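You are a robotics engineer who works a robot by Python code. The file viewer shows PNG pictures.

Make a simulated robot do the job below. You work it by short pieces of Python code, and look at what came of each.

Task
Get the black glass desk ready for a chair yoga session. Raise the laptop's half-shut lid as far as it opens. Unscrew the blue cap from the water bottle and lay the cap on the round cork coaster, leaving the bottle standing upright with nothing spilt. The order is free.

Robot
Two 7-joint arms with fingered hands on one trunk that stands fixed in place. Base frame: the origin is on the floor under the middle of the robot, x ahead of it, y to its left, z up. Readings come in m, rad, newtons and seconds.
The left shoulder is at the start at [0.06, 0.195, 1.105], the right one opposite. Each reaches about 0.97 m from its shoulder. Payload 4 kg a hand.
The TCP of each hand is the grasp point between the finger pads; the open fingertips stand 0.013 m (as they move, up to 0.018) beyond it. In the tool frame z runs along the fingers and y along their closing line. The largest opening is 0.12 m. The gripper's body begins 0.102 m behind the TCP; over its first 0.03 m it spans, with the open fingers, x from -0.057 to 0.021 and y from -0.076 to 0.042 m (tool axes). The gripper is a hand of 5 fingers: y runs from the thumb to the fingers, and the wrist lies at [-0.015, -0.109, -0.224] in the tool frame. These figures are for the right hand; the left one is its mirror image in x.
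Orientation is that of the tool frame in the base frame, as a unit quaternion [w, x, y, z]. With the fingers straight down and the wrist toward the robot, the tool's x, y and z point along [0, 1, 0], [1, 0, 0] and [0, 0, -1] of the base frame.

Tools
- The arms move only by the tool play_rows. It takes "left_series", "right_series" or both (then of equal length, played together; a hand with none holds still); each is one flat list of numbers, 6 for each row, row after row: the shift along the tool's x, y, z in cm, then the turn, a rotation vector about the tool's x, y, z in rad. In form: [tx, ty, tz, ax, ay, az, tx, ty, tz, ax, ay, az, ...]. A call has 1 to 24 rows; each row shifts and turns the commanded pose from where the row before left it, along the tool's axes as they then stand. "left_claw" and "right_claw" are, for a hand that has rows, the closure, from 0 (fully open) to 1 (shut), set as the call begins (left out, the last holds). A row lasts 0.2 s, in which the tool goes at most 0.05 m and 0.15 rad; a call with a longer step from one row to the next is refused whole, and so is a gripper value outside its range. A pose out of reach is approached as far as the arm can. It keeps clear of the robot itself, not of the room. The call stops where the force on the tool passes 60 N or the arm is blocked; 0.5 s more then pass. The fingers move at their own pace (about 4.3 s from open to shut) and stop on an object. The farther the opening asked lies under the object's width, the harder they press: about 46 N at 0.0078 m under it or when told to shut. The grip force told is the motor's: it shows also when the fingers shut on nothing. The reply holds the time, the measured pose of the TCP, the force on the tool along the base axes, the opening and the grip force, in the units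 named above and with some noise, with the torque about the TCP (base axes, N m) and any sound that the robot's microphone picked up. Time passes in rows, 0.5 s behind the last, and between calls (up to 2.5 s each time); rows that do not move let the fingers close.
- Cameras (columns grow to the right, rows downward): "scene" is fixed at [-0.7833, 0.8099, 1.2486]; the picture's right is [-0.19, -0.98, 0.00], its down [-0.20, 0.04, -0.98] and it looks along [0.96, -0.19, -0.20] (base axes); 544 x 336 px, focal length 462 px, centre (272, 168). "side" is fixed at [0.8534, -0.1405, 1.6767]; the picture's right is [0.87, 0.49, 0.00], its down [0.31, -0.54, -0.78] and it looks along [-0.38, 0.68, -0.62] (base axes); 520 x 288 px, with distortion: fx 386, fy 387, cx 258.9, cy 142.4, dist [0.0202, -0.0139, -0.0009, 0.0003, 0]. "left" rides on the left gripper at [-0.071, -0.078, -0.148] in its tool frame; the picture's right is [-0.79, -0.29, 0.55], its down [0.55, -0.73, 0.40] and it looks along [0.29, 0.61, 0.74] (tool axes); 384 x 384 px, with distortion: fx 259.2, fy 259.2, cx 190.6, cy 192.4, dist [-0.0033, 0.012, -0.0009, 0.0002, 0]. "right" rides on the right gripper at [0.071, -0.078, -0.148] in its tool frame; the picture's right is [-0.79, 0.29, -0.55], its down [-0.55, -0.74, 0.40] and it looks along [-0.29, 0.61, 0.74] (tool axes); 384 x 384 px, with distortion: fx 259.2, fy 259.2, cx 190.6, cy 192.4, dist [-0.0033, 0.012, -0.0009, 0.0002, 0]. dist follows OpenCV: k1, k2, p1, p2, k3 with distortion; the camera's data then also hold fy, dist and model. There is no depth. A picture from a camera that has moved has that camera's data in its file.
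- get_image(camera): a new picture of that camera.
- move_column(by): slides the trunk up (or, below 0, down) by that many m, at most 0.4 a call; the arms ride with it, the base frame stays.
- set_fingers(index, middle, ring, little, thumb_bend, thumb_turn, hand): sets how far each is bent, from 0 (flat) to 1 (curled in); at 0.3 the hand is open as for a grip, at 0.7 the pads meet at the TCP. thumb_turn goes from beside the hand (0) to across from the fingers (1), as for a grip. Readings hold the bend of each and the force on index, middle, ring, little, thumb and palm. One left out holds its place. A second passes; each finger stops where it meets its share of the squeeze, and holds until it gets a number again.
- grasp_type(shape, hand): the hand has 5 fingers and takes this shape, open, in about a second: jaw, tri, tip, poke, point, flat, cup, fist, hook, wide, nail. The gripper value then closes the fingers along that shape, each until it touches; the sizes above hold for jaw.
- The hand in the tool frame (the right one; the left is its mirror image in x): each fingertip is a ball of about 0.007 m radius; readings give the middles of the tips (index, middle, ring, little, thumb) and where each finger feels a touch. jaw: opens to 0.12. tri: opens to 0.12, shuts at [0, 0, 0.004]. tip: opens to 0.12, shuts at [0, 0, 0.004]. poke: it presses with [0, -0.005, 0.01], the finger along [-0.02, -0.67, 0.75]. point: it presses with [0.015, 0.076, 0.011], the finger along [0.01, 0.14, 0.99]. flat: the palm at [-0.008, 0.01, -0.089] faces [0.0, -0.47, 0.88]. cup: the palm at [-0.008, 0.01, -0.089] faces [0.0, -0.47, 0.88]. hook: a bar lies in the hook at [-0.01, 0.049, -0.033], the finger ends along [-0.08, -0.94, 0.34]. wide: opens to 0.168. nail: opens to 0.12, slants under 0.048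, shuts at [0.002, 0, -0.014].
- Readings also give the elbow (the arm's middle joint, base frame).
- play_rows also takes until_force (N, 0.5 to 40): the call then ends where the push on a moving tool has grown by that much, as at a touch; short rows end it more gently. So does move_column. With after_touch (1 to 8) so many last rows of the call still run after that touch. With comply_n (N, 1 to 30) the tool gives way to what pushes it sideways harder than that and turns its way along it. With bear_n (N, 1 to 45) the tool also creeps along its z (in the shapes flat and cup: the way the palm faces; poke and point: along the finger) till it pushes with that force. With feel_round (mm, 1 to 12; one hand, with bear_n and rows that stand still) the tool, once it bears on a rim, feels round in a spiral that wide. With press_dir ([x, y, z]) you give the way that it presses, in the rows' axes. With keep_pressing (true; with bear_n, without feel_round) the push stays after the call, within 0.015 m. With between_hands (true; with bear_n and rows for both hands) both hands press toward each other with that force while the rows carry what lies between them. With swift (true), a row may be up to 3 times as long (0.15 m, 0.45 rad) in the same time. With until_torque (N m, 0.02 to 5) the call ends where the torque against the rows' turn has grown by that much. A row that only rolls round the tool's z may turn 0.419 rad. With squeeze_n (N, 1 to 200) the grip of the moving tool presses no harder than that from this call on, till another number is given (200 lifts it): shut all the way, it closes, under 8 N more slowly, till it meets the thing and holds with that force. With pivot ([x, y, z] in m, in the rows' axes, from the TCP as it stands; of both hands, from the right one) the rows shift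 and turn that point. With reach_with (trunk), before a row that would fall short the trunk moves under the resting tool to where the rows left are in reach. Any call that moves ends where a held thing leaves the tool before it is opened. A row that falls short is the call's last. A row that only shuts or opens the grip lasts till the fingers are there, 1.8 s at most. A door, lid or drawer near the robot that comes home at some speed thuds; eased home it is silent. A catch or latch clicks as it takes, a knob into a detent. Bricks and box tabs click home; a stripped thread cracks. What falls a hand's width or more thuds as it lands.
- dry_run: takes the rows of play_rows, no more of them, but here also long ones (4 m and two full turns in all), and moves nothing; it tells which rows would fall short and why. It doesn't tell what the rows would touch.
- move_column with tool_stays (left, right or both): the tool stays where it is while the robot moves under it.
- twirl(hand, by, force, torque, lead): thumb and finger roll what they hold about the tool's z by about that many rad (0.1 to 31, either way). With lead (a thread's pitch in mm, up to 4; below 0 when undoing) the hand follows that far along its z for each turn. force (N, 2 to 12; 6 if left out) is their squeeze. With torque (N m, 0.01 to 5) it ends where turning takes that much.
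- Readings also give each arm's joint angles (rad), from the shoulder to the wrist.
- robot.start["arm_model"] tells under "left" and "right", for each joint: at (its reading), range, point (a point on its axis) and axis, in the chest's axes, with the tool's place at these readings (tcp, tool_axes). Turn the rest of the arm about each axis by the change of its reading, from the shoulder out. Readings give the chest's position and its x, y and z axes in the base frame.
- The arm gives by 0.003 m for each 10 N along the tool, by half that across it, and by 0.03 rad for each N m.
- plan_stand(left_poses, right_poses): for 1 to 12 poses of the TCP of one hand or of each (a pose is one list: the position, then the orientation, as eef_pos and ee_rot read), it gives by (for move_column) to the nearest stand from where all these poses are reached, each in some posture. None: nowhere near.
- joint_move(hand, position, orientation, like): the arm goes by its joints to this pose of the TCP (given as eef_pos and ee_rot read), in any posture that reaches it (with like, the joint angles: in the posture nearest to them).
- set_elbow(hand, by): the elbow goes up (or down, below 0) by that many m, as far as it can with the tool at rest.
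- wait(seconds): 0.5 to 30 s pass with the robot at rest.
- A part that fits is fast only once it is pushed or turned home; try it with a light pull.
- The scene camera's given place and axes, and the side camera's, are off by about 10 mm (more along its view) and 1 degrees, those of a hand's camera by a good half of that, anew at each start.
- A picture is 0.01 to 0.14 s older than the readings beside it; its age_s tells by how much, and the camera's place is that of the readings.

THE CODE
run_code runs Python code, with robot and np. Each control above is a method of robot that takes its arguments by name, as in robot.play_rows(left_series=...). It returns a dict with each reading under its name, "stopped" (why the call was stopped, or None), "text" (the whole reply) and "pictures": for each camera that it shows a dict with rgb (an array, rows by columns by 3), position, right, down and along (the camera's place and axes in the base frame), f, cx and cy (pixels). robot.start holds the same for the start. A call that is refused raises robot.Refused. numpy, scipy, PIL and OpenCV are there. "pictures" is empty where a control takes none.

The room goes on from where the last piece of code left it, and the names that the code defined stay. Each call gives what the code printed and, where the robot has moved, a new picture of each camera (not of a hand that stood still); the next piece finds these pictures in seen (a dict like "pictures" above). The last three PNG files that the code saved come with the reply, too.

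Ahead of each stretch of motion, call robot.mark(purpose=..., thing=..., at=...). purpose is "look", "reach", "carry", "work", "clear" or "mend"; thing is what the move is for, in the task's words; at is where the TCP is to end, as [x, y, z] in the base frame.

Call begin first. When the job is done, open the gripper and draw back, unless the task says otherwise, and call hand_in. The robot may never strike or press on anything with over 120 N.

Request:
begin()

```text
The code runs in /workdir/runs/start0.
clock: 0.0
left_eef_pos: [0.3272, 0.4629, 1.1557]
left_ee_rot: [0.0, 0.707, 0.707, -0.002]
left_wrist_force: [-0.7, -0.4, -0.4]
left_torque: [0.02, 0.04, 0.01]
left_grip_width: 0.1199
left_finger_force: 0.2
left_shape: jaw
left_bend: [0.3, 0.3, 0.3, 0.3, 0.3, 0.97]
left_finger forces: [0.0, 0.1, 0.1, 0.0, 0.0, 0.1]
left_fingertips: [[-0.0065, 0.0667, 0.0053], [0.011, 0.0663, 0.0048], [0.0279, 0.068, 0.0001], [0.0425, 0.0694, -0.0181], [0.0, -0.0663, 0.0018]]
left_joint angles: [0.307, -0.518, -0.141, 2.103, -0.068, 0.829, -0.548]
left_elbow: [-0.0753, 0.2699, 1.4229]
right_eef_pos: [0.592, 0.0022, 1.1108]
right_ee_rot: [0.001, 0.707, 0.707, -0.001]
right_wrist_force: [-0.6, -0.4, -0.1]
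right_torque: [-0.02, -0.02, -0.02]
right_grip_width: 0.1196
right_finger_force: 0.1
right_shape: jaw
right_bend: [0.3, 0.3, 0.3, 0.3, 0.3, 0.97]
right_finger forces: [0.0, 0.1, 0.0, 0.0, 0.0, 0.0]
right_fingertips: [[0.0068, 0.0676, 0.0056], [-0.0109, 0.0673, 0.0047], [-0.0281, 0.0685, 0.0003], [-0.0434, 0.069, -0.0177], [0.0002, -0.0672, 0.0014]]
right_joint angles: [-0.572, 0.367, 0.037, 1.918, -1.038, 0.735, 1.248]
right_elbow: [0.1927, -0.2188, 1.4312]
trunk travel left (down, up): [-0.527, 0.063]
chest position: [0.0017, 0.0007, 1.1035]
chest axes: [[1.0, 0.0, -0.0009], [0.0, 1.0, -0.0009], [0.0009, 0.0009, 1.0]]
at 0 s; pictures: scene, right, left, side
```

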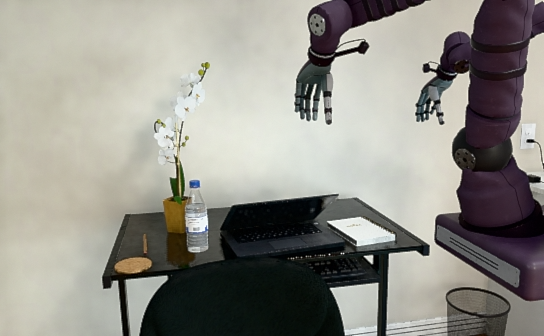

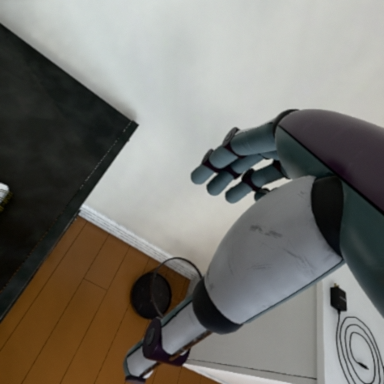

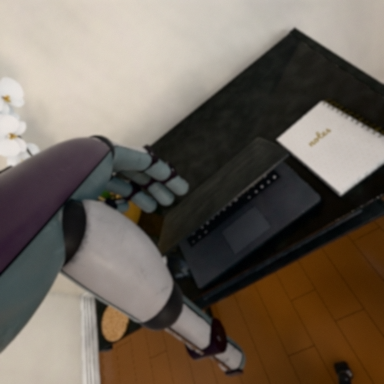

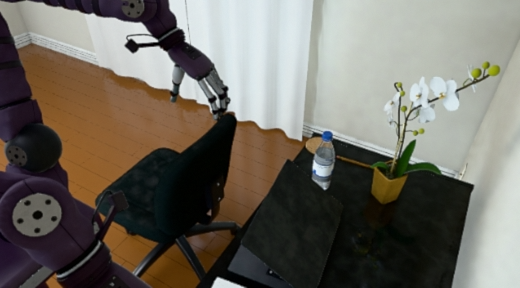

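```python
from PIL import Image
import json
S=robot.start
print(S.keys())
for k,p in S['pictures'].items():
    print(k,{a:(b if a!='rgb' else b.shape) for a,b in p.items()})
print(json.dumps(S['arm_model']))
def up(img,box,s,name):
    im=Image.fromarray(np.array(img).astype(np.uint8)).crop(box)
    im=im.resize((im.width*s,im.height*s),Image.BICUBIC); im.save(name)
P=S['pictures']
up(P['scene']['rgb'],(90,150,440,300),4,'a.png')
up(P['side']['rgb'],(190,100,490,288),5,'b.png')
up(P['left']['rgb'],(0,0,384,384),3,'c.png')
```

```text
dict_keys(['stopped', 'text', 'clock', 'left_eef_pos', 'left_ee_rot', 'left_wrist_force', 'left_torque', 'left_grip_width', 'left_finger_force', 'left_shape', 'left_bend', 'left_finger forces', 'left_fingertips', 'left_joint angles', 'left_elbow', 'right_eef_pos', 'right_ee_rot', 'right_wrist_force', 'right_torque', 'right_grip_width', 'right_finger_force', 'right_shape', 'right_bend', 'right_finger forces', 'right_fingertips', 'right_joint angles', 'right_elbow', 'trunk travel left (down, up)', 'chest position', 'chest axes', 'pictures', 'arm_model'])
scene {'position': array([-0.7833,  0.8099,  1.2486]), 'right': array([-0.1937, -0.9811,  0.    ]), 'down': array([-0.198 ,  0.0391, -0.9794]), 'along': array([ 0.9609, -0.1897, -0.2018]), 'f': 461.6, 'cx': 272.0, 'cy': 168.0, 'age_s': 0.03, 'rgb': (336, 544, 3)}
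right {'position': array([0.5139, 0.0739, 1.2582]), 'right': array([ 0.2923, -0.7843,  0.5471]), 'down': array([-0.736 , -0.5499, -0.3951]), 'along': array([ 0.6106, -0.2872, -0.738 ]), 'f': 259.2, 'cx': 190.6, 'cy': 192.4, 'fy': 259.2, 'dist': array([-0.0033,  0.012 , -0.0009,  0.0002,  0.    ]), 'model': 'radial', 'age_s': 0.018, 'rgb': (384, 384, 3)}
left {'position': array([0.2497, 0.3909, 1.3026]), 'right': array([-0.2911, -0.7856, -0.546 ]), 'down': array([-0.7353,  0.5489, -0.3976]), 'along': array([ 0.612 ,  0.2857, -0.7375]), 'f': 259.2, 'cx': 190.6, 'cy': 192.4, 'fy': 259.2, 'dist': array([-0.0033,  0.012 , -0.0009,  0.0002,  0.    ]), 'model': 'radial', 'age_s': 0.04, 'rgb': (384, 384, 3)}
side {'position': array([ 0.8534, -0.1405,  1.6767]), 'right': array([0.8715, 0.4904, 0.    ]), 'down': array([ 0.3059, -0.5436, -0.7816]), 'along': array([-0.3833,  0.6812, -0.6237]), 'f': 386.0, 'cx': 258.9, 'cy': 142.4, 'fy': 387.0, 'dist': array([ 0.0202, -0.0139, -0.0009,  0.0003,  0.    ]), 'model': 'radial', 'age_s': 0.043, 'rgb': (288, 520, 3)}
{"left": {"at": [0.30718, -0.51836, -0.14172, 2.10399, -0.06894, 0.82938, -0.54751], "range": [[-2.25147, 2.25147], [-1.46608, 2.05949], [-2.56563, 2.56563], [0.03491, 2.56563], [-2.86234, 2.86234], [-2.00713, 2.00713], [-3.00197, 3.00197]], "point": [[0.0592, 0.1368, -0.1557], [0.0591, 0.1937, 0.0005], [0.0091, 0.2102, 0.0921], [-0.0783, 0.2691, 0.3183], [0.0241, 0.328, 0.3346], [0.2159, 0.4758, 0.276], [0.258, 0.4759, 0.2201]], "axis": [[-0.0008, 0.3421, 0.9397], [-0.3021, 0.8957, -0.3263], [0.473, -0.1564, -0.8671], [-0.4159, 0.8279, -0.3762], [-0.9093, -0.3843, 0.1595], [-0.4158, 0.8541, -0.3125], [-0.6021, -0.001, 0.7984]], "slides": [false, false, false, false, false, false, false], "tcp": [0.3246, 0.4611, 0.0523], "tool_axes":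 [[-0.0003, 1.0, 0.0011], [1.0, 0.0003, 0.0004], [0.0004, 0.0011, -1.0]]}, "right": {"at": [-0.57177, 0.36634, 0.03648, 1.91847, -1.03934, 0.73426, 1.24808], "range": [[-2.25147, 2.25147], [-1.46608, 2.05949], [-2.56563, 2.56563], [0.03491, 2.56563], [-2.86234, 2.86234], [-2.00713, 2.00713], [-3.00197, 3.00197]], "point": [[0.0592, -0.1385, -0.1559], [0.0591, -0.1956, 0.0002], [0.0908, -0.2103, 0.0999], [0.1937, -0.2209, 0.3269], [0.284, -0.1458, 0.3059], [0.4815, -0.0135, 0.2313], [0.5237, -0.0135, 0.1755]], "axis": [[0.0008, 0.3437, -0.9391], [-0.5413, 0.7897, 0.2886], [0.3005, -0.1389, 0.9436], [-0.5696, 0.7674, 0.2943], [0.6169, 0.6358, -0.4639], [-0.7569, 0.3176, -0.5712], [0.6025, 0.0006, -0.7981]], "slides": [false, false, false, false, false, false, false], "tcp": [0.5903, 0.0016, 0.0078], "tool_axes": [[0.0, 1.0, 0.0007], [1.0, 0.0, 0.0009], [0.0009, 0.0008, -1.0]]}}
at 0 s; pictures: a.png, b.png, c.png
```

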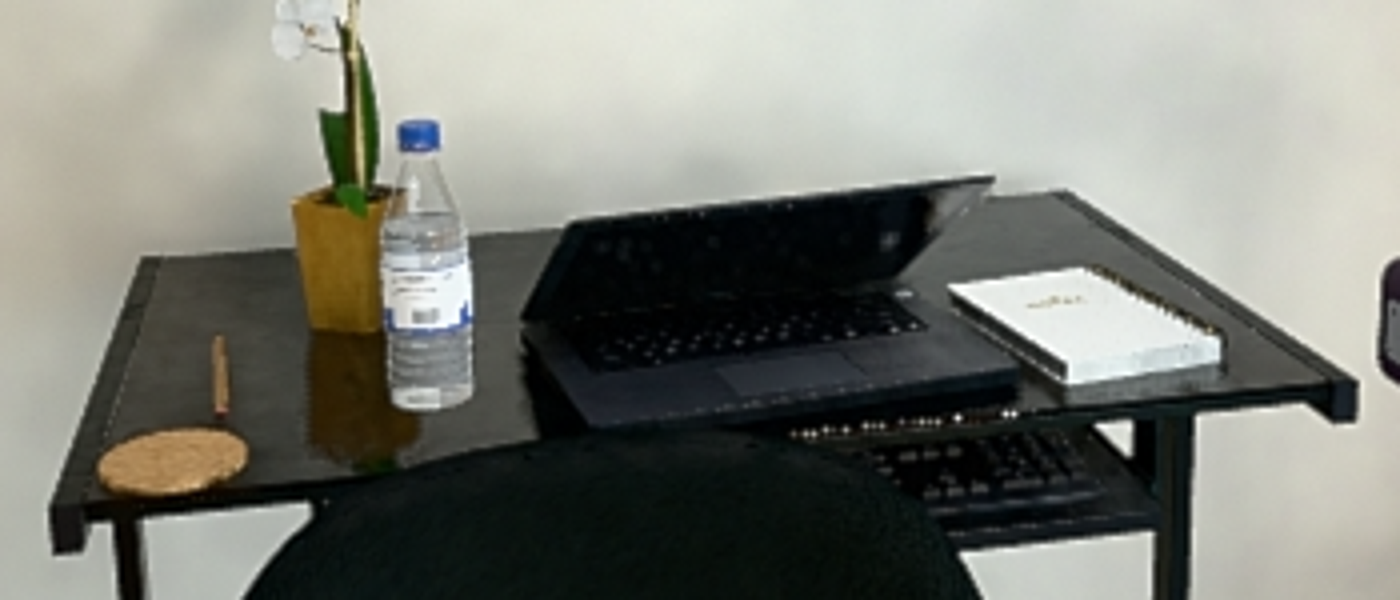

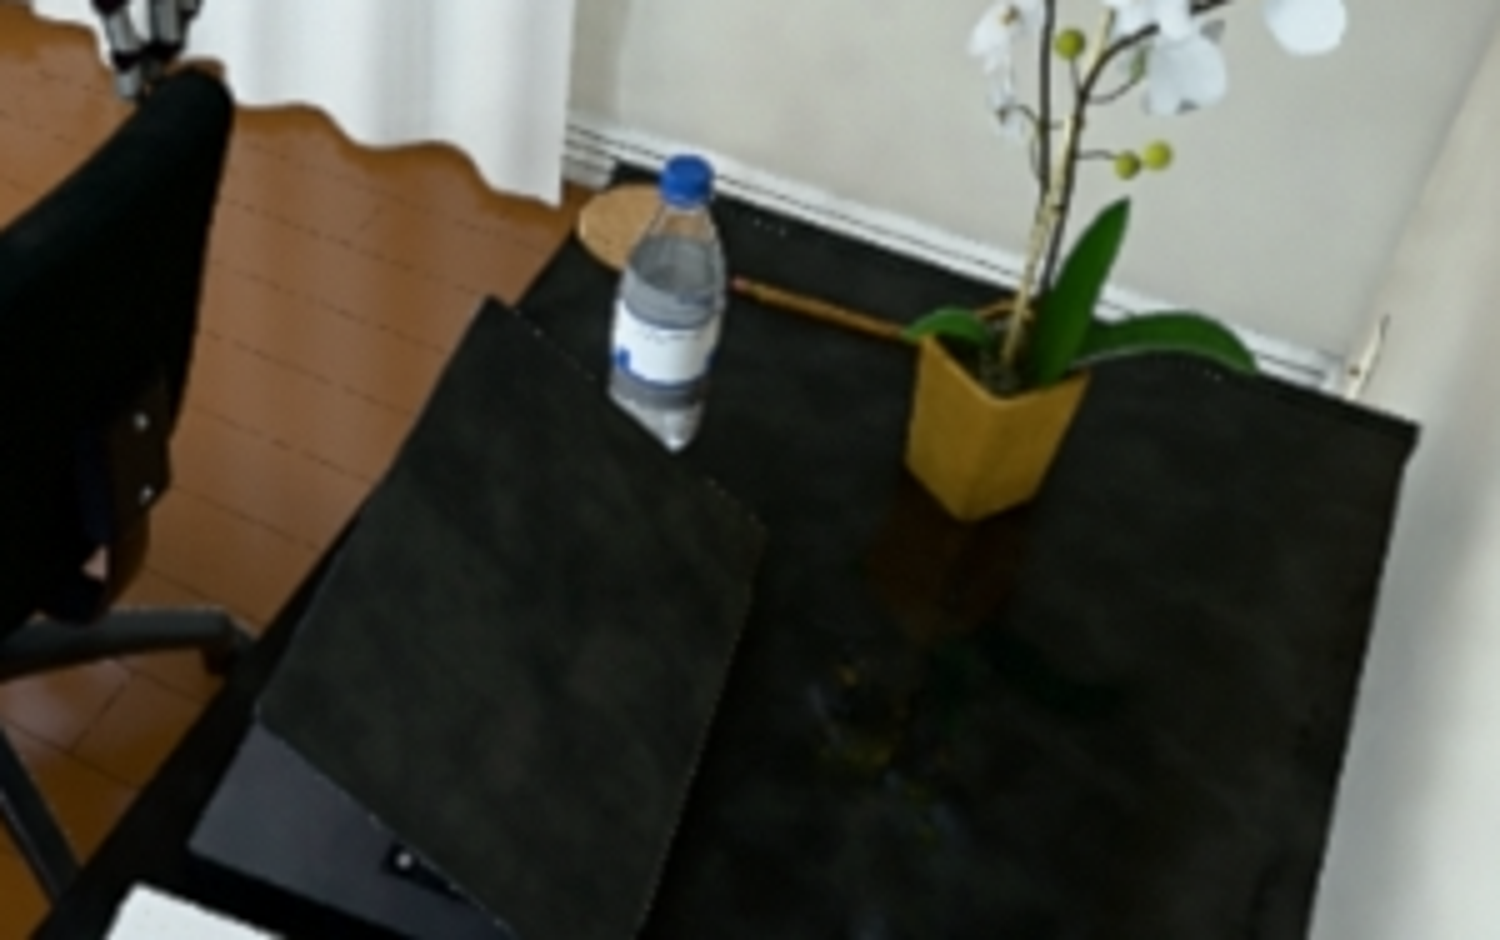

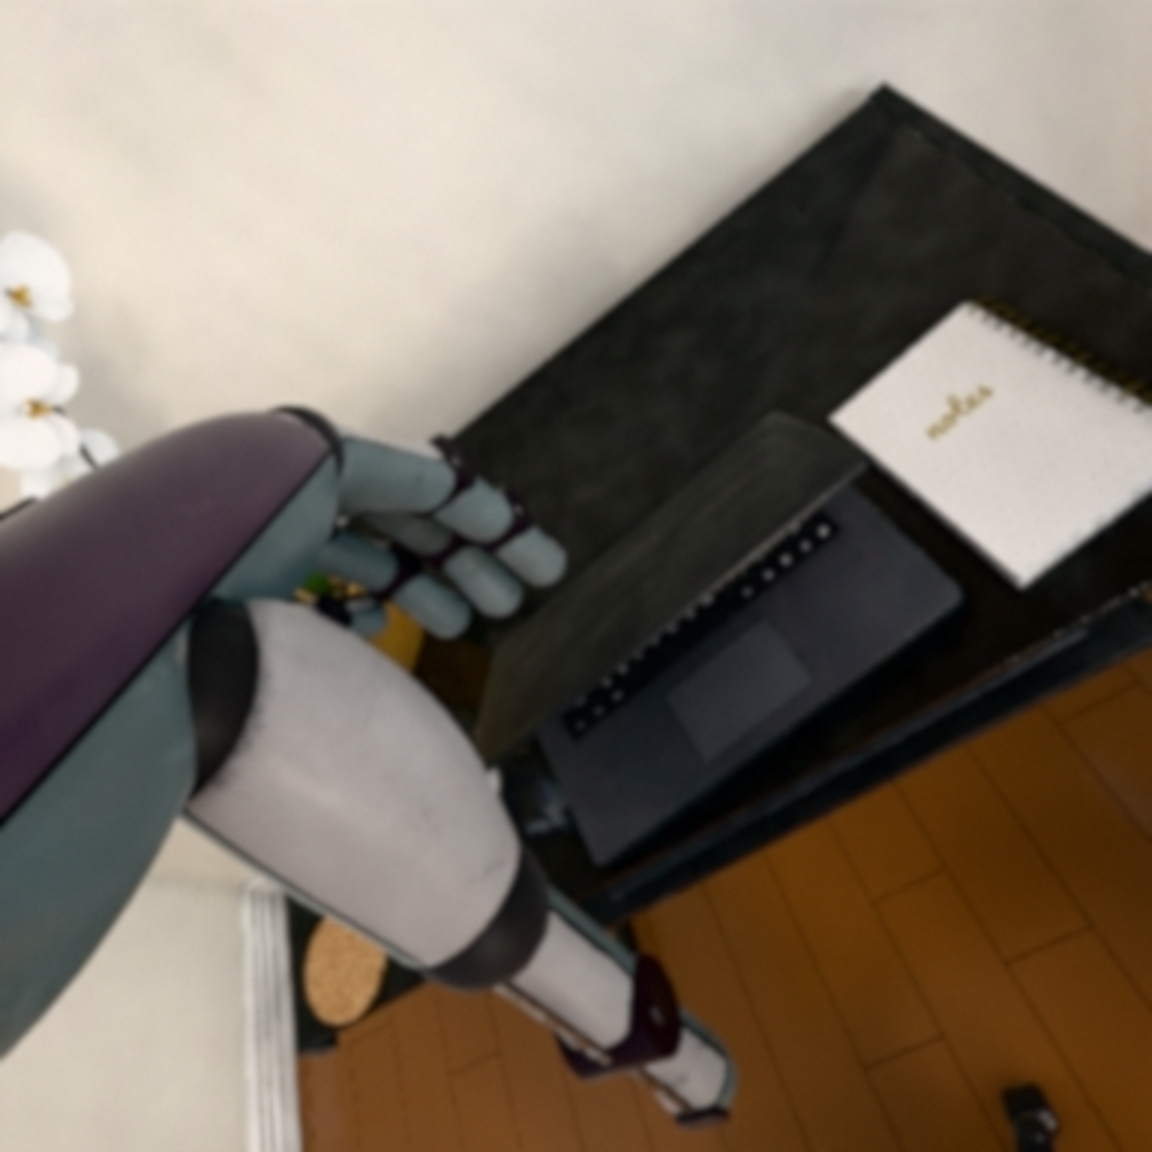

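```python
import cv2
from scipy.spatial.transform import Rotation as Rot
np.set_printoptions(precision=4,suppress=True,linewidth=150)
def avg(cam,n=8):
    ims=[]
    for i in range(n):
        r=robot.get_image(camera=cam); p=r['pictures'][cam]; ims.append(p['rgb'].astype(float))
    p=dict(p); p['rgb']=np.mean(ims,0); return p
def Kof(p): return np.array([[p['f'],0,p['cx']],[0,p.get('fy',p['f']),p['cy']],[0,0,1.]])
def ray(p,u,v):
    d=np.array(p.get('dist',np.zeros(5)),float)
    x,y=cv2.undistortPoints(np.array([[[u,v]]],float),Kof(p),d)[0,0]
    r=x*np.array(p['right'])+y*np.array(p['down'])+np.array(p['along'])
    return np.array(p['position']),r/np.linalg.norm(r)
def proj(p,X):
    X=np.atleast_2d(X)-np.array(p['position'])
    c=np.c_[X@p['right'],X@p['down'],X@p['along']]
    return cv2.projectPoints(c,np.zeros(3),np.zeros(3),Kof(p),np.array(p.get('dist',np.zeros(5)),float))[0].reshape(-1,2)
def tri(*obs):
    A=np.zeros((3,3));b=np.zeros(3);rs=[ray(*o) for o in obs]
    for o,r in rs:
        M=np.eye(3)-np.outer(r,r);A+=M;b+=M@o
    X=np.linalg.solve(A,b)
    return X,[round(float(np.linalg.norm(np.cross(X-o,r))),4) for o,r in rs]
def onz(p,u,v,z):
    o,r=ray(p,u,v);return o+r*(z-o[2])/r[2]
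def upg(img,box,s,name,g=1.0):
    a=255*(np.clip(np.array(img,float),0,255)/255)**g
    up(a,box,s,name)
A0={c:avg(c) for c in ['scene','side','left','right']}
print(robot.get_image(camera='scene')['text'])
upg(A0['scene']['rgb'],(90,150,440,300),5,'a.png',0.55)
upg(A0['side']['rgb'],(190,100,490,288),5,'b.png',0.55)
upg(A0['left']['rgb'],(84,0,384,384),4,'c.png',0.55)
```

```text
taken
at 0 s; pictures: a.png, b.png, c.png
```

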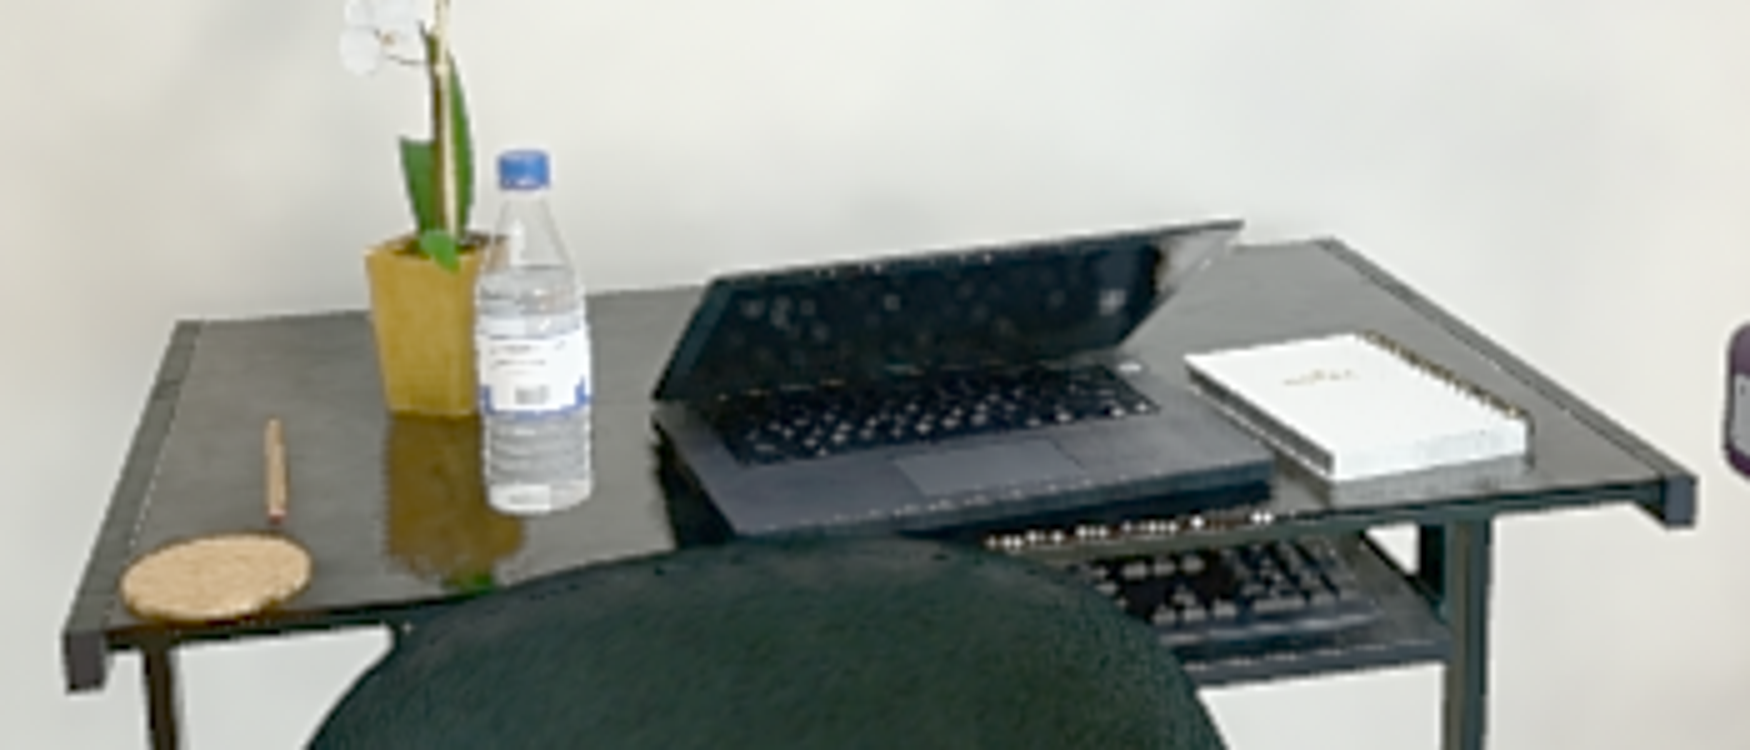

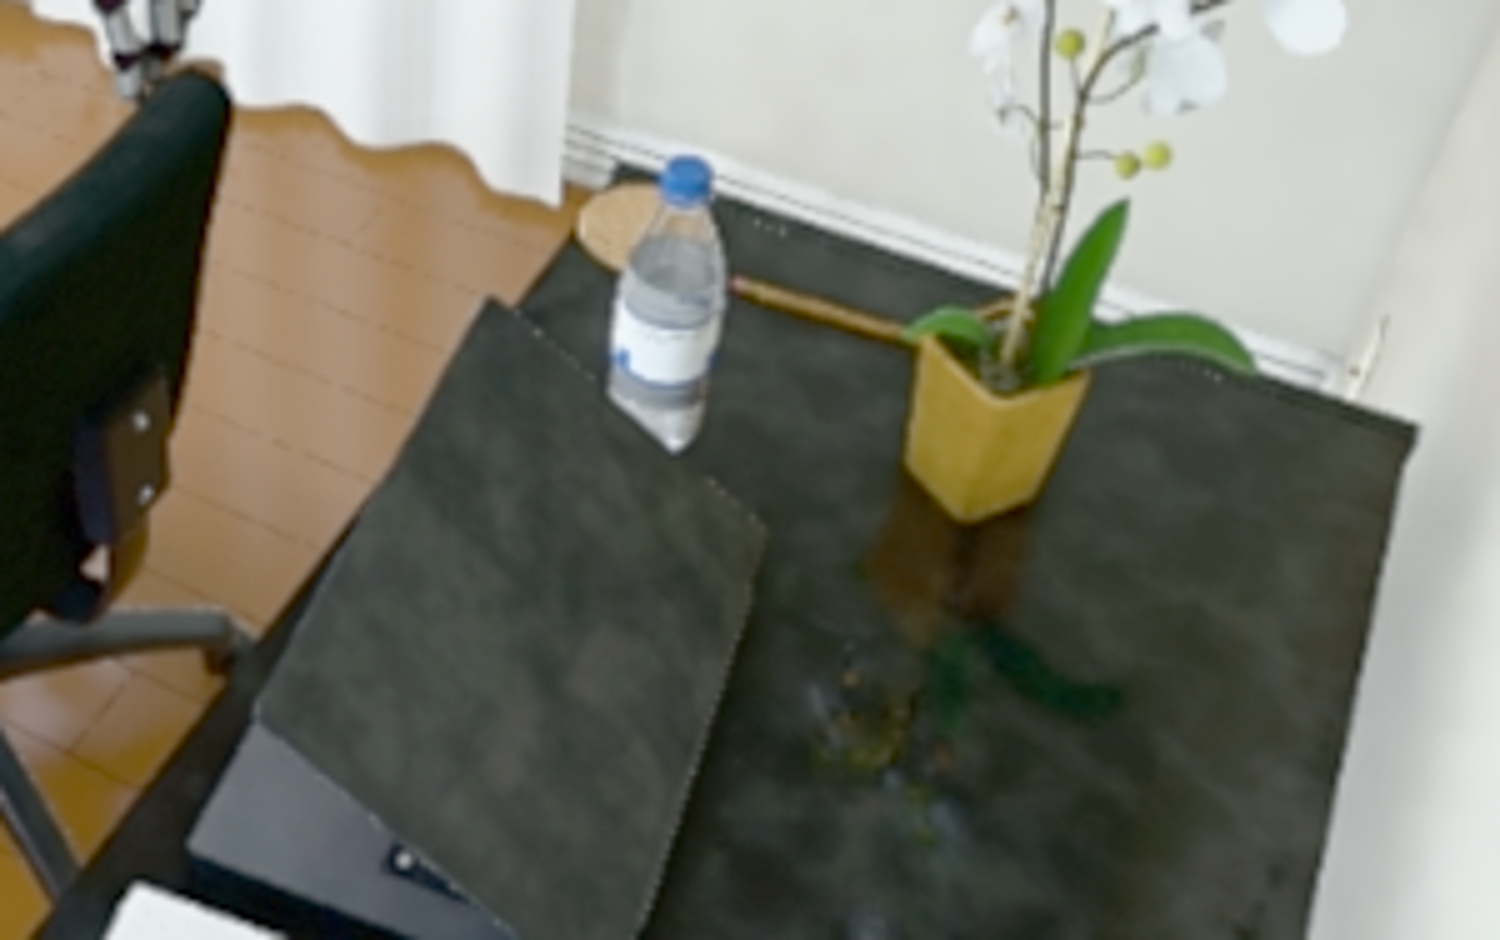

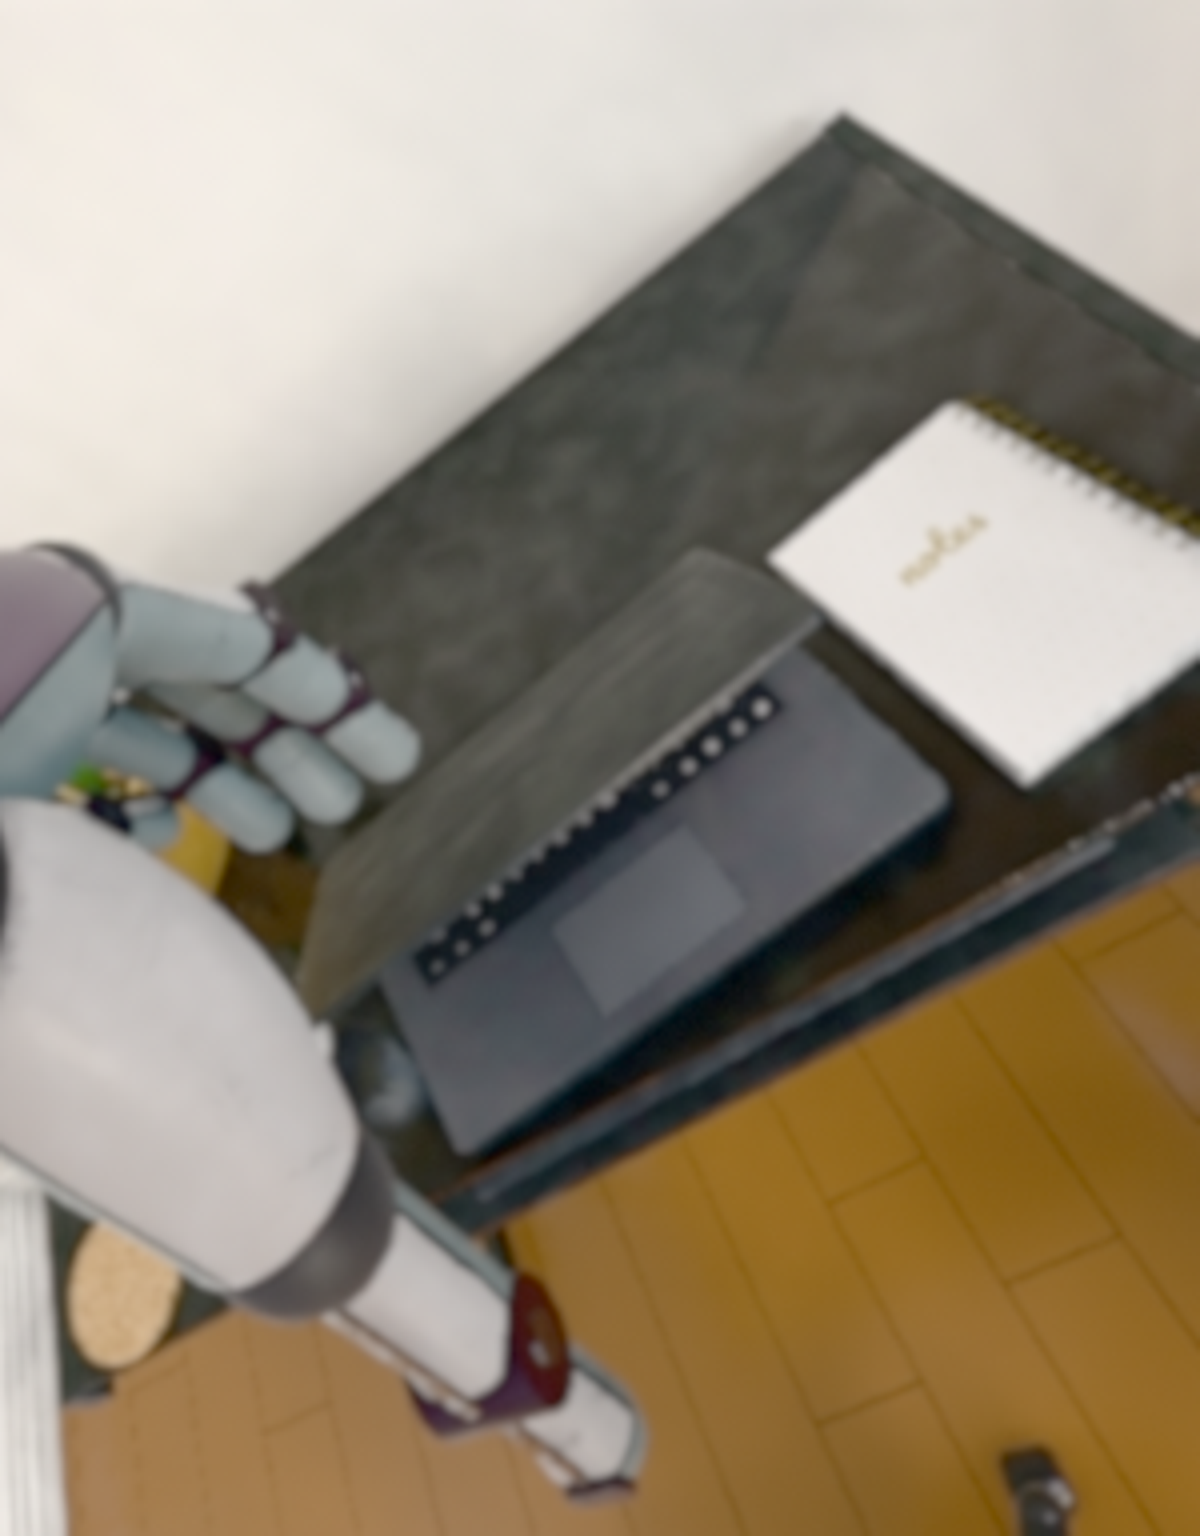

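```python
sc=lambda U,V:('scene',90+U/5,150+V/5)
sd=lambda U,V:('side',190+U/5,100+V/5)
lf=lambda U,V:('left',84+U/4,V/4)
OBS={
'captop':[sc(524,155),sd(688,170)],
'lidTL':[sc(714,277),sd(489,295),lf(290,1040)][:2],
'lidTR':[sc(1243,221),sd(256,712),lf(820,618)],
'hingeL':[sc(654,400),sd(767,528),lf(325,865)],
'baseFR':[sc(1272,458),sd(187,848),lf(952,790)],
'baseFL':[sc(738,535),lf(462,1158)],
'nbFL':[sc(1335,455),sd(135,884),lf(1028,786)],
'nbBL':[sc(1185,357),lf(768,556)],
'nbBR':[sc(1362,334),lf(962,396)],
'deskBR':[sc(1333,238),lf(843,111),('right',138.5,124.5)],
'deskBL':[sc(178,321),sd(1420,427)],
'deskFL':[sc(63,632),sd(615,163),lf(66,1402)],
'coaster':[sc(217,574),lf(124,1293)],
'eraser':[sc(276,516),sd(735,285)],
}
for k,o in OBS.items():
    print(k,*tri(*[(A0[c],u,v) for c,u,v in o]))
upg(A0['scene']['rgb'],(280,20,470,140),8,'a.png',0.8)
upg(A0['side']['rgb'],(110,20,260,130),8,'b.png',0.8)
def Rq(q): return Rot.from_quat([q[1],q[2],q[3],q[0]]).as_matrix()
def qR(R):
    q=Rot.from_matrix(R).as_quat(); return [float(q[3]),float(q[0]),float(q[1]),float(q[2])]
def tips(r,h): return np.array(r[h+'_eef_pos'])+np.array(r[h+'_fingertips'])@Rq(r[h+'_ee_rot']).T
for h in ['left','right']:
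    print(h,(proj(A0['scene'],tips(S,h))-[280,20])*8,(proj(A0['side'],tips(S,h))-[110,20])*8, proj(A0[h],tips(S,h)))
```

```text
captop [0.5706 0.7838 0.9434] [0.0117, 0.0117]
lidTL [0.4864 0.6815 0.8849] [0.0106, 0.0106]
lidTR [0.5273 0.3477 0.8894] [0.0081, 0.0053, 0.0051]
hingeL [0.679  0.7037 0.7525] [0.016, 0.0121, 0.0062]
baseFR [0.485  0.3386 0.7515] [0.0082, 0.0068, 0.0069]
baseFL [0.4491 0.6724 0.7395] [0.0071, 0.0071]
nbFL [0.4698 0.3069 0.7533] [0.0077, 0.0057, 0.0031]
nbBL [0.6949 0.3279 0.7414] [0.0059, 0.0059]
nbBR [0.7131 0.186  0.7423] [0.0025, 0.0025]
deskBR [1.0444 0.0801 0.7214] [0.0052, 0.0014, 0.0061]
deskBL [1.0299 1.0443 0.7173] [0.0132, 0.0132]
deskFL [0.4365 1.0391 0.7277] [0.0146, 0.0127, 0.0053]
coaster [0.4844 0.9622 0.7284] [0.0093, 0.0093]
eraser [0.5699 0.9395 0.7302] [0.0141, 0.0141]
left [[296.2035 727.5463]
 [245.3455 727.096 ]
 [194.4047 713.2642]
 [150.6369 657.7567]
 [404.9041 750.4973]] [[825.8563 797.1353]
 [858.0889 765.9416]
 [893.4141 726.8289]
 [920.8811 653.8874]
 [484.2151 654.9798]] [[178.5181 181.1807]
 [162.6813 192.6614]
 [144.2884 199.7292]
 [116.5521 199.7072]
 [230.8758 363.2494]]
right [[1128.85    768.0477]
 [1167.6341  765.134 ]
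 [1203.9053  753.7116]
 [1239.0054  710.5335]
 [1319.5877  787.9619]] [[ 634.863  2765.7309]
 [ 567.9494 2861.8861]
 [ 503.978  2956.4932]
 [ 427.5695 3009.7332]
 [  29.1579 2407.0985]] [[202.1016 179.3751]
 [218.3936 190.6639]
 [236.6612 198.4495]
 [264.5494 199.7307]
 [148.7434 362.6898]]
at 0 s; pictures: a.png, b.png
```

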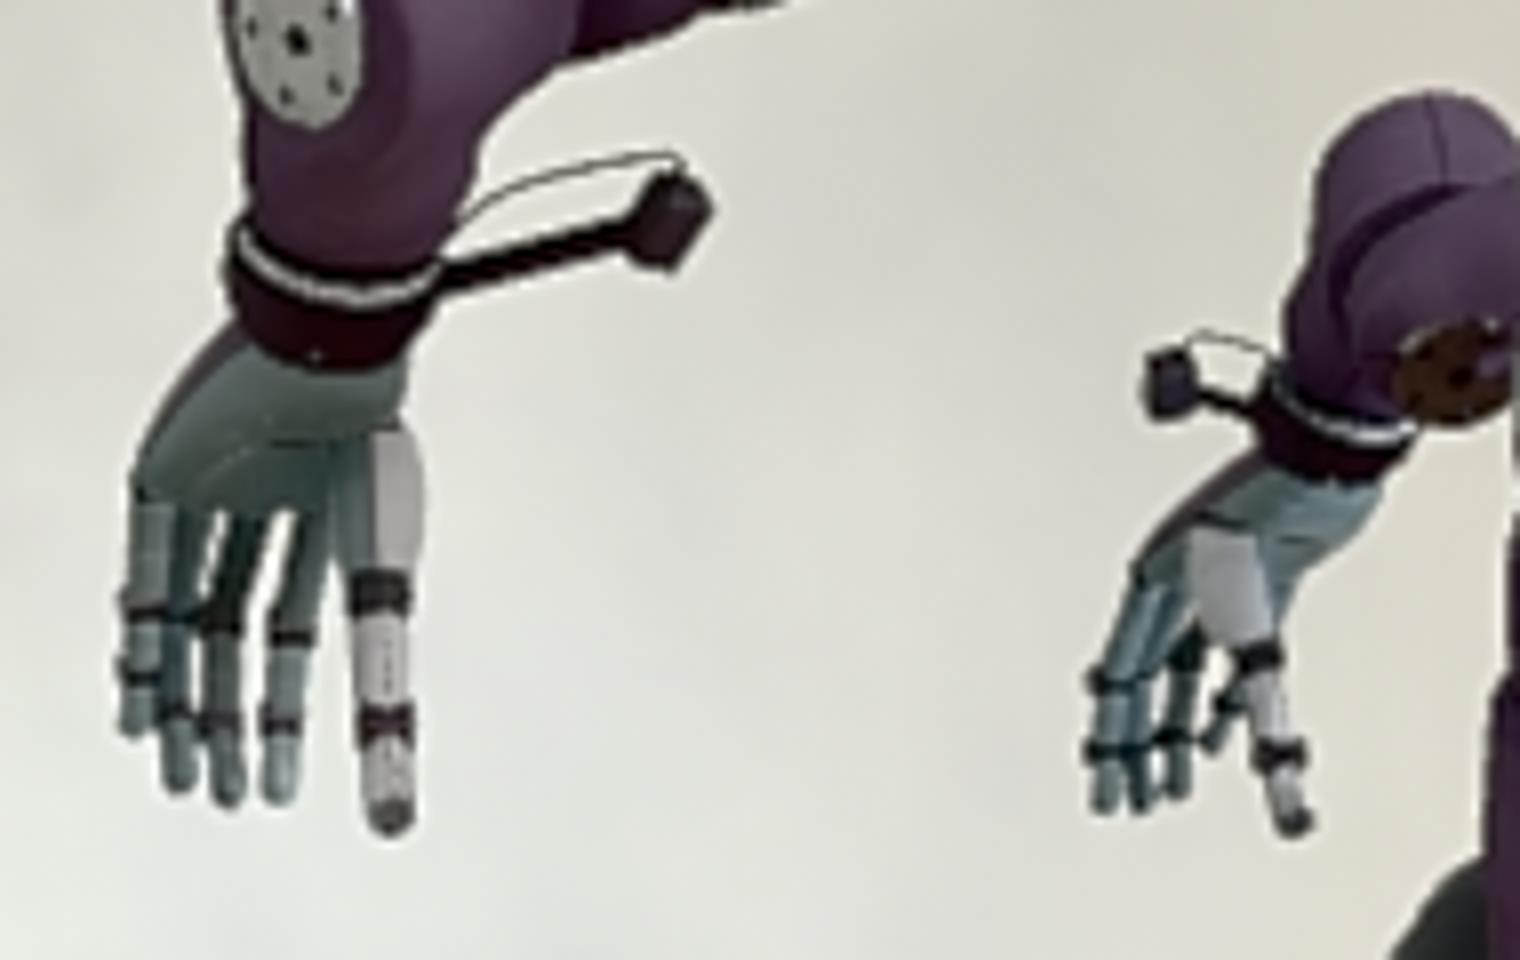

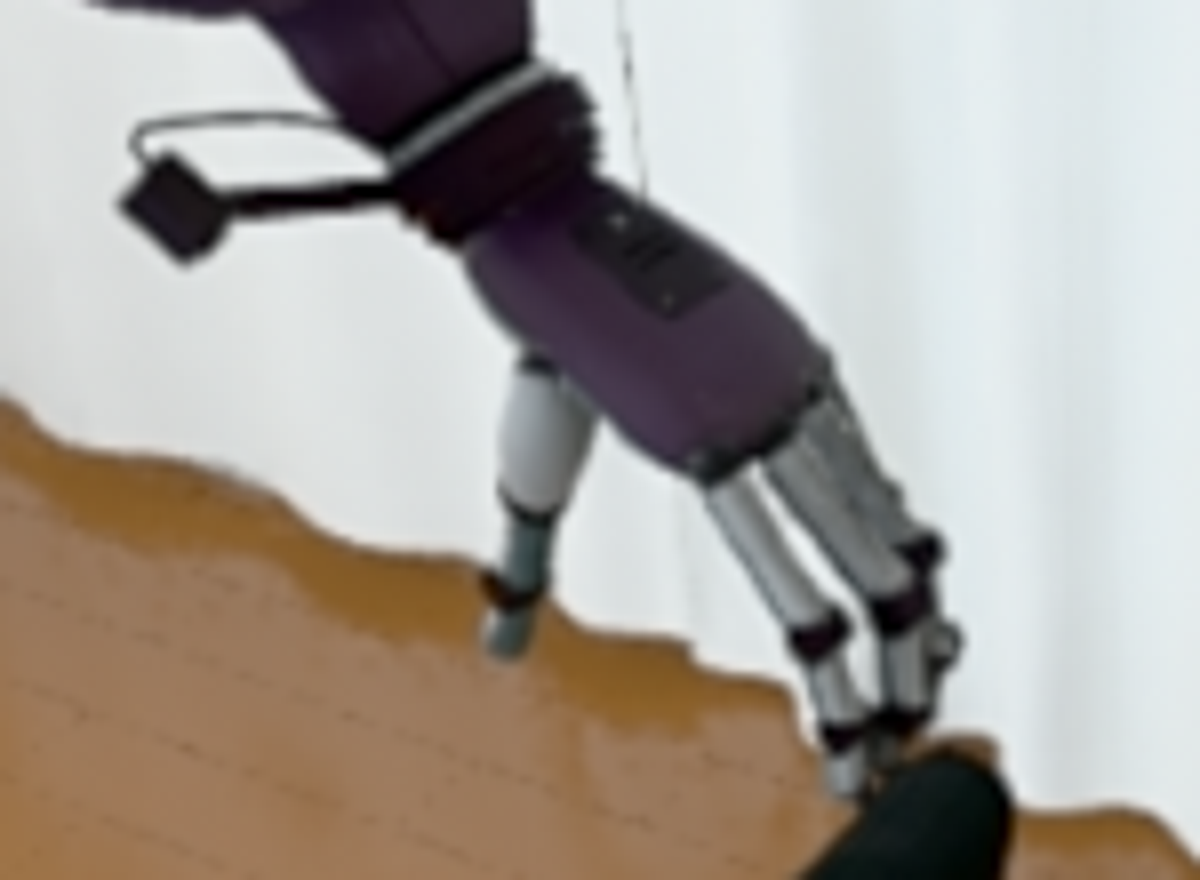

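```python
from scipy.optimize import least_squares
CAMS=['scene','side','left','right']
def corr(p,c,x=None):
    x=CX[c] if x is None else x
    M=np.c_[p['right'],p['down'],p['along']]
    U,_,Vt=np.linalg.svd(M);M=U@Vt
    M2=M@Rot.from_rotvec(x[:3]).as_matrix()
    q=dict(p);q['position']=np.array(p['position'])+M@x[3:];q['right'],q['down'],q['along']=M2.T
    return q
CX={c:np.zeros(6) for c in CAMS}
PTS={k:[(c,A0[c],u,v) for c,u,v in o] for k,o in OBS.items()}
tl,tr=tips(S,'left'),tips(S,'right')
s8=lambda U,V:('scene',A0['scene'],280+U/8,20+V/8)
d8=lambda U,V:('side',A0['side'],110+U/8,20+V/8)
KN=[(tl[0],s8(279,785)),(tl[1],s8(227,787)),(tl[2],s8(178,773)),(tl[3],s8(135,718)),(tl[4],s8(389,812)),
(tr[0],s8(1104,797)),(tr[1],s8(1141,797)),(tr[2],s8(1178,782)),(tr[3],s8(1213,738)),(tr[4],s8(1293,818)),
(tl[0],d8(846,778)),(tl[4],d8(505,638)),(tl[3],d8(942,640)),
(tl[0],('left',A0['left'],84+387/4,748/4)),(tl[1],('left',A0['left'],84+328/4,792/4)),(tl[2],('left',A0['left'],84+258/4,820/4))]
def BA(verbose=True):
    global CX,X3
    names=list(PTS)
    X0=np.array([tri(*[(corr(p,c),u,v) for c,p,u,v in PTS[k]])[0] for k in names])
    def res(z):
        cx={c:z[6*i:6*i+6] for i,c in enumerate(CAMS)};X=z[24:].reshape(-1,3);r=[]
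        cache={}
        def cp(p,c):
            if id(p) not in cache: cache[id(p)]=corr(p,c,cx[c])
            return cache[id(p)]
        for k,Xk in zip(names,X):
            for c,p,u,v in PTS[k]: r+=list((proj(cp(p,c),Xk)[0]-[u,v])/0.8)
        for Xk,(c,p,u,v) in KN: r+=list((proj(cp(p,c),Xk)[0]-[u,v])/(0.7 if c in('scene','side') else 1.5))
        for c in CAMS:
            s=1 if c in('scene','side') else .55
            r+=list(cx[c]/(s*np.array([.015,.015,.015,.009,.009,.015])))
        return np.array(r)
    z=least_squares(res,np.r_[np.concatenate([CX[c] for c in CAMS]),X0.ravel()],loss='soft_l1',f_scale=2).x
    CX={c:z[6*i:6*i+6] for i,c in enumerate(CAMS)};X3=dict(zip(names,z[24:].reshape(-1,3)))
    if verbose:
        for c in CAMS: print(c,CX[c])
        for k in names: print(k,X3[k],[round(float(np.linalg.norm(proj(corr(p,c),X3[k])[0]-[u,v])),1) for c,p,u,v in PTS[k]])
        print([round(float(np.linalg.norm(proj(corr(p,c),Xk)[0]-[u,v])),1) for Xk,(c,p,u,v) in KN])
BA()
upg(A0['scene']['rgb'],(150,165,230,260),12,'a.png',0.8)
upg(A0['side']['rgb'],(290,120,360,200),12,'b.png',0.8)
upg(A0['right']['rgb'],(0,0,384,384),3,'c.png',0.7)
```

```text
scene [ 0.0076  0.0037  0.0211 -0.0027 -0.0109 -0.0084]
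side [-0.001   0.0015 -0.0062 -0.0064  0.0036 -0.0053]
left [ 0.0002  0.0003  0.0019 -0.0014 -0.0048 -0.0131]
right [-0.0037  0.0007 -0.0006  0.0003  0.0018  0.0014]
captop [0.5745 0.7747 0.9596] [0.1, 0.1]
lidTL [0.4923 0.6731 0.8991] [0.0, 0.0]
lidTR [0.5302 0.341  0.8989] [0.5, 0.6, 0.7]
hingeL [0.6803 0.6982 0.7672] [1.1, 0.5, 0.4]
baseFR [0.4881 0.332  0.7608] [1.0, 0.5, 0.7]
baseFL [0.4457 0.6704 0.7598] [0.1, 0.1]
nbFL [0.4721 0.301  0.7607] [0.9, 0.9, 0.8]
nbBL [0.6859 0.3275 0.7622] [0.7, 0.5]
nbBR [0.7034 0.1856 0.7615] [0.2, 0.1]
deskBR [1.0241 0.08   0.7429] [0.1, 0.1, 0.1]
deskBL [1.0299 1.0344 0.7423] [0.5, 0.4]
deskFL [0.438  1.0344 0.7432] [0.7, 0.4, 0.4]
coaster [0.4816 0.9592 0.7516] [0.0, 0.0]
eraser [0.5747 0.9333 0.7477] [0.1, 0.1]
[0.1, 0.3, 0.1, 0.2, 0.4, 0.3, 0.3, 0.2, 0.3, 0.2, 0.4, 0.1, 0.2, 0.3, 0.4, 0.4]
at 0 s; pictures: a.png, b.png, c.png
```

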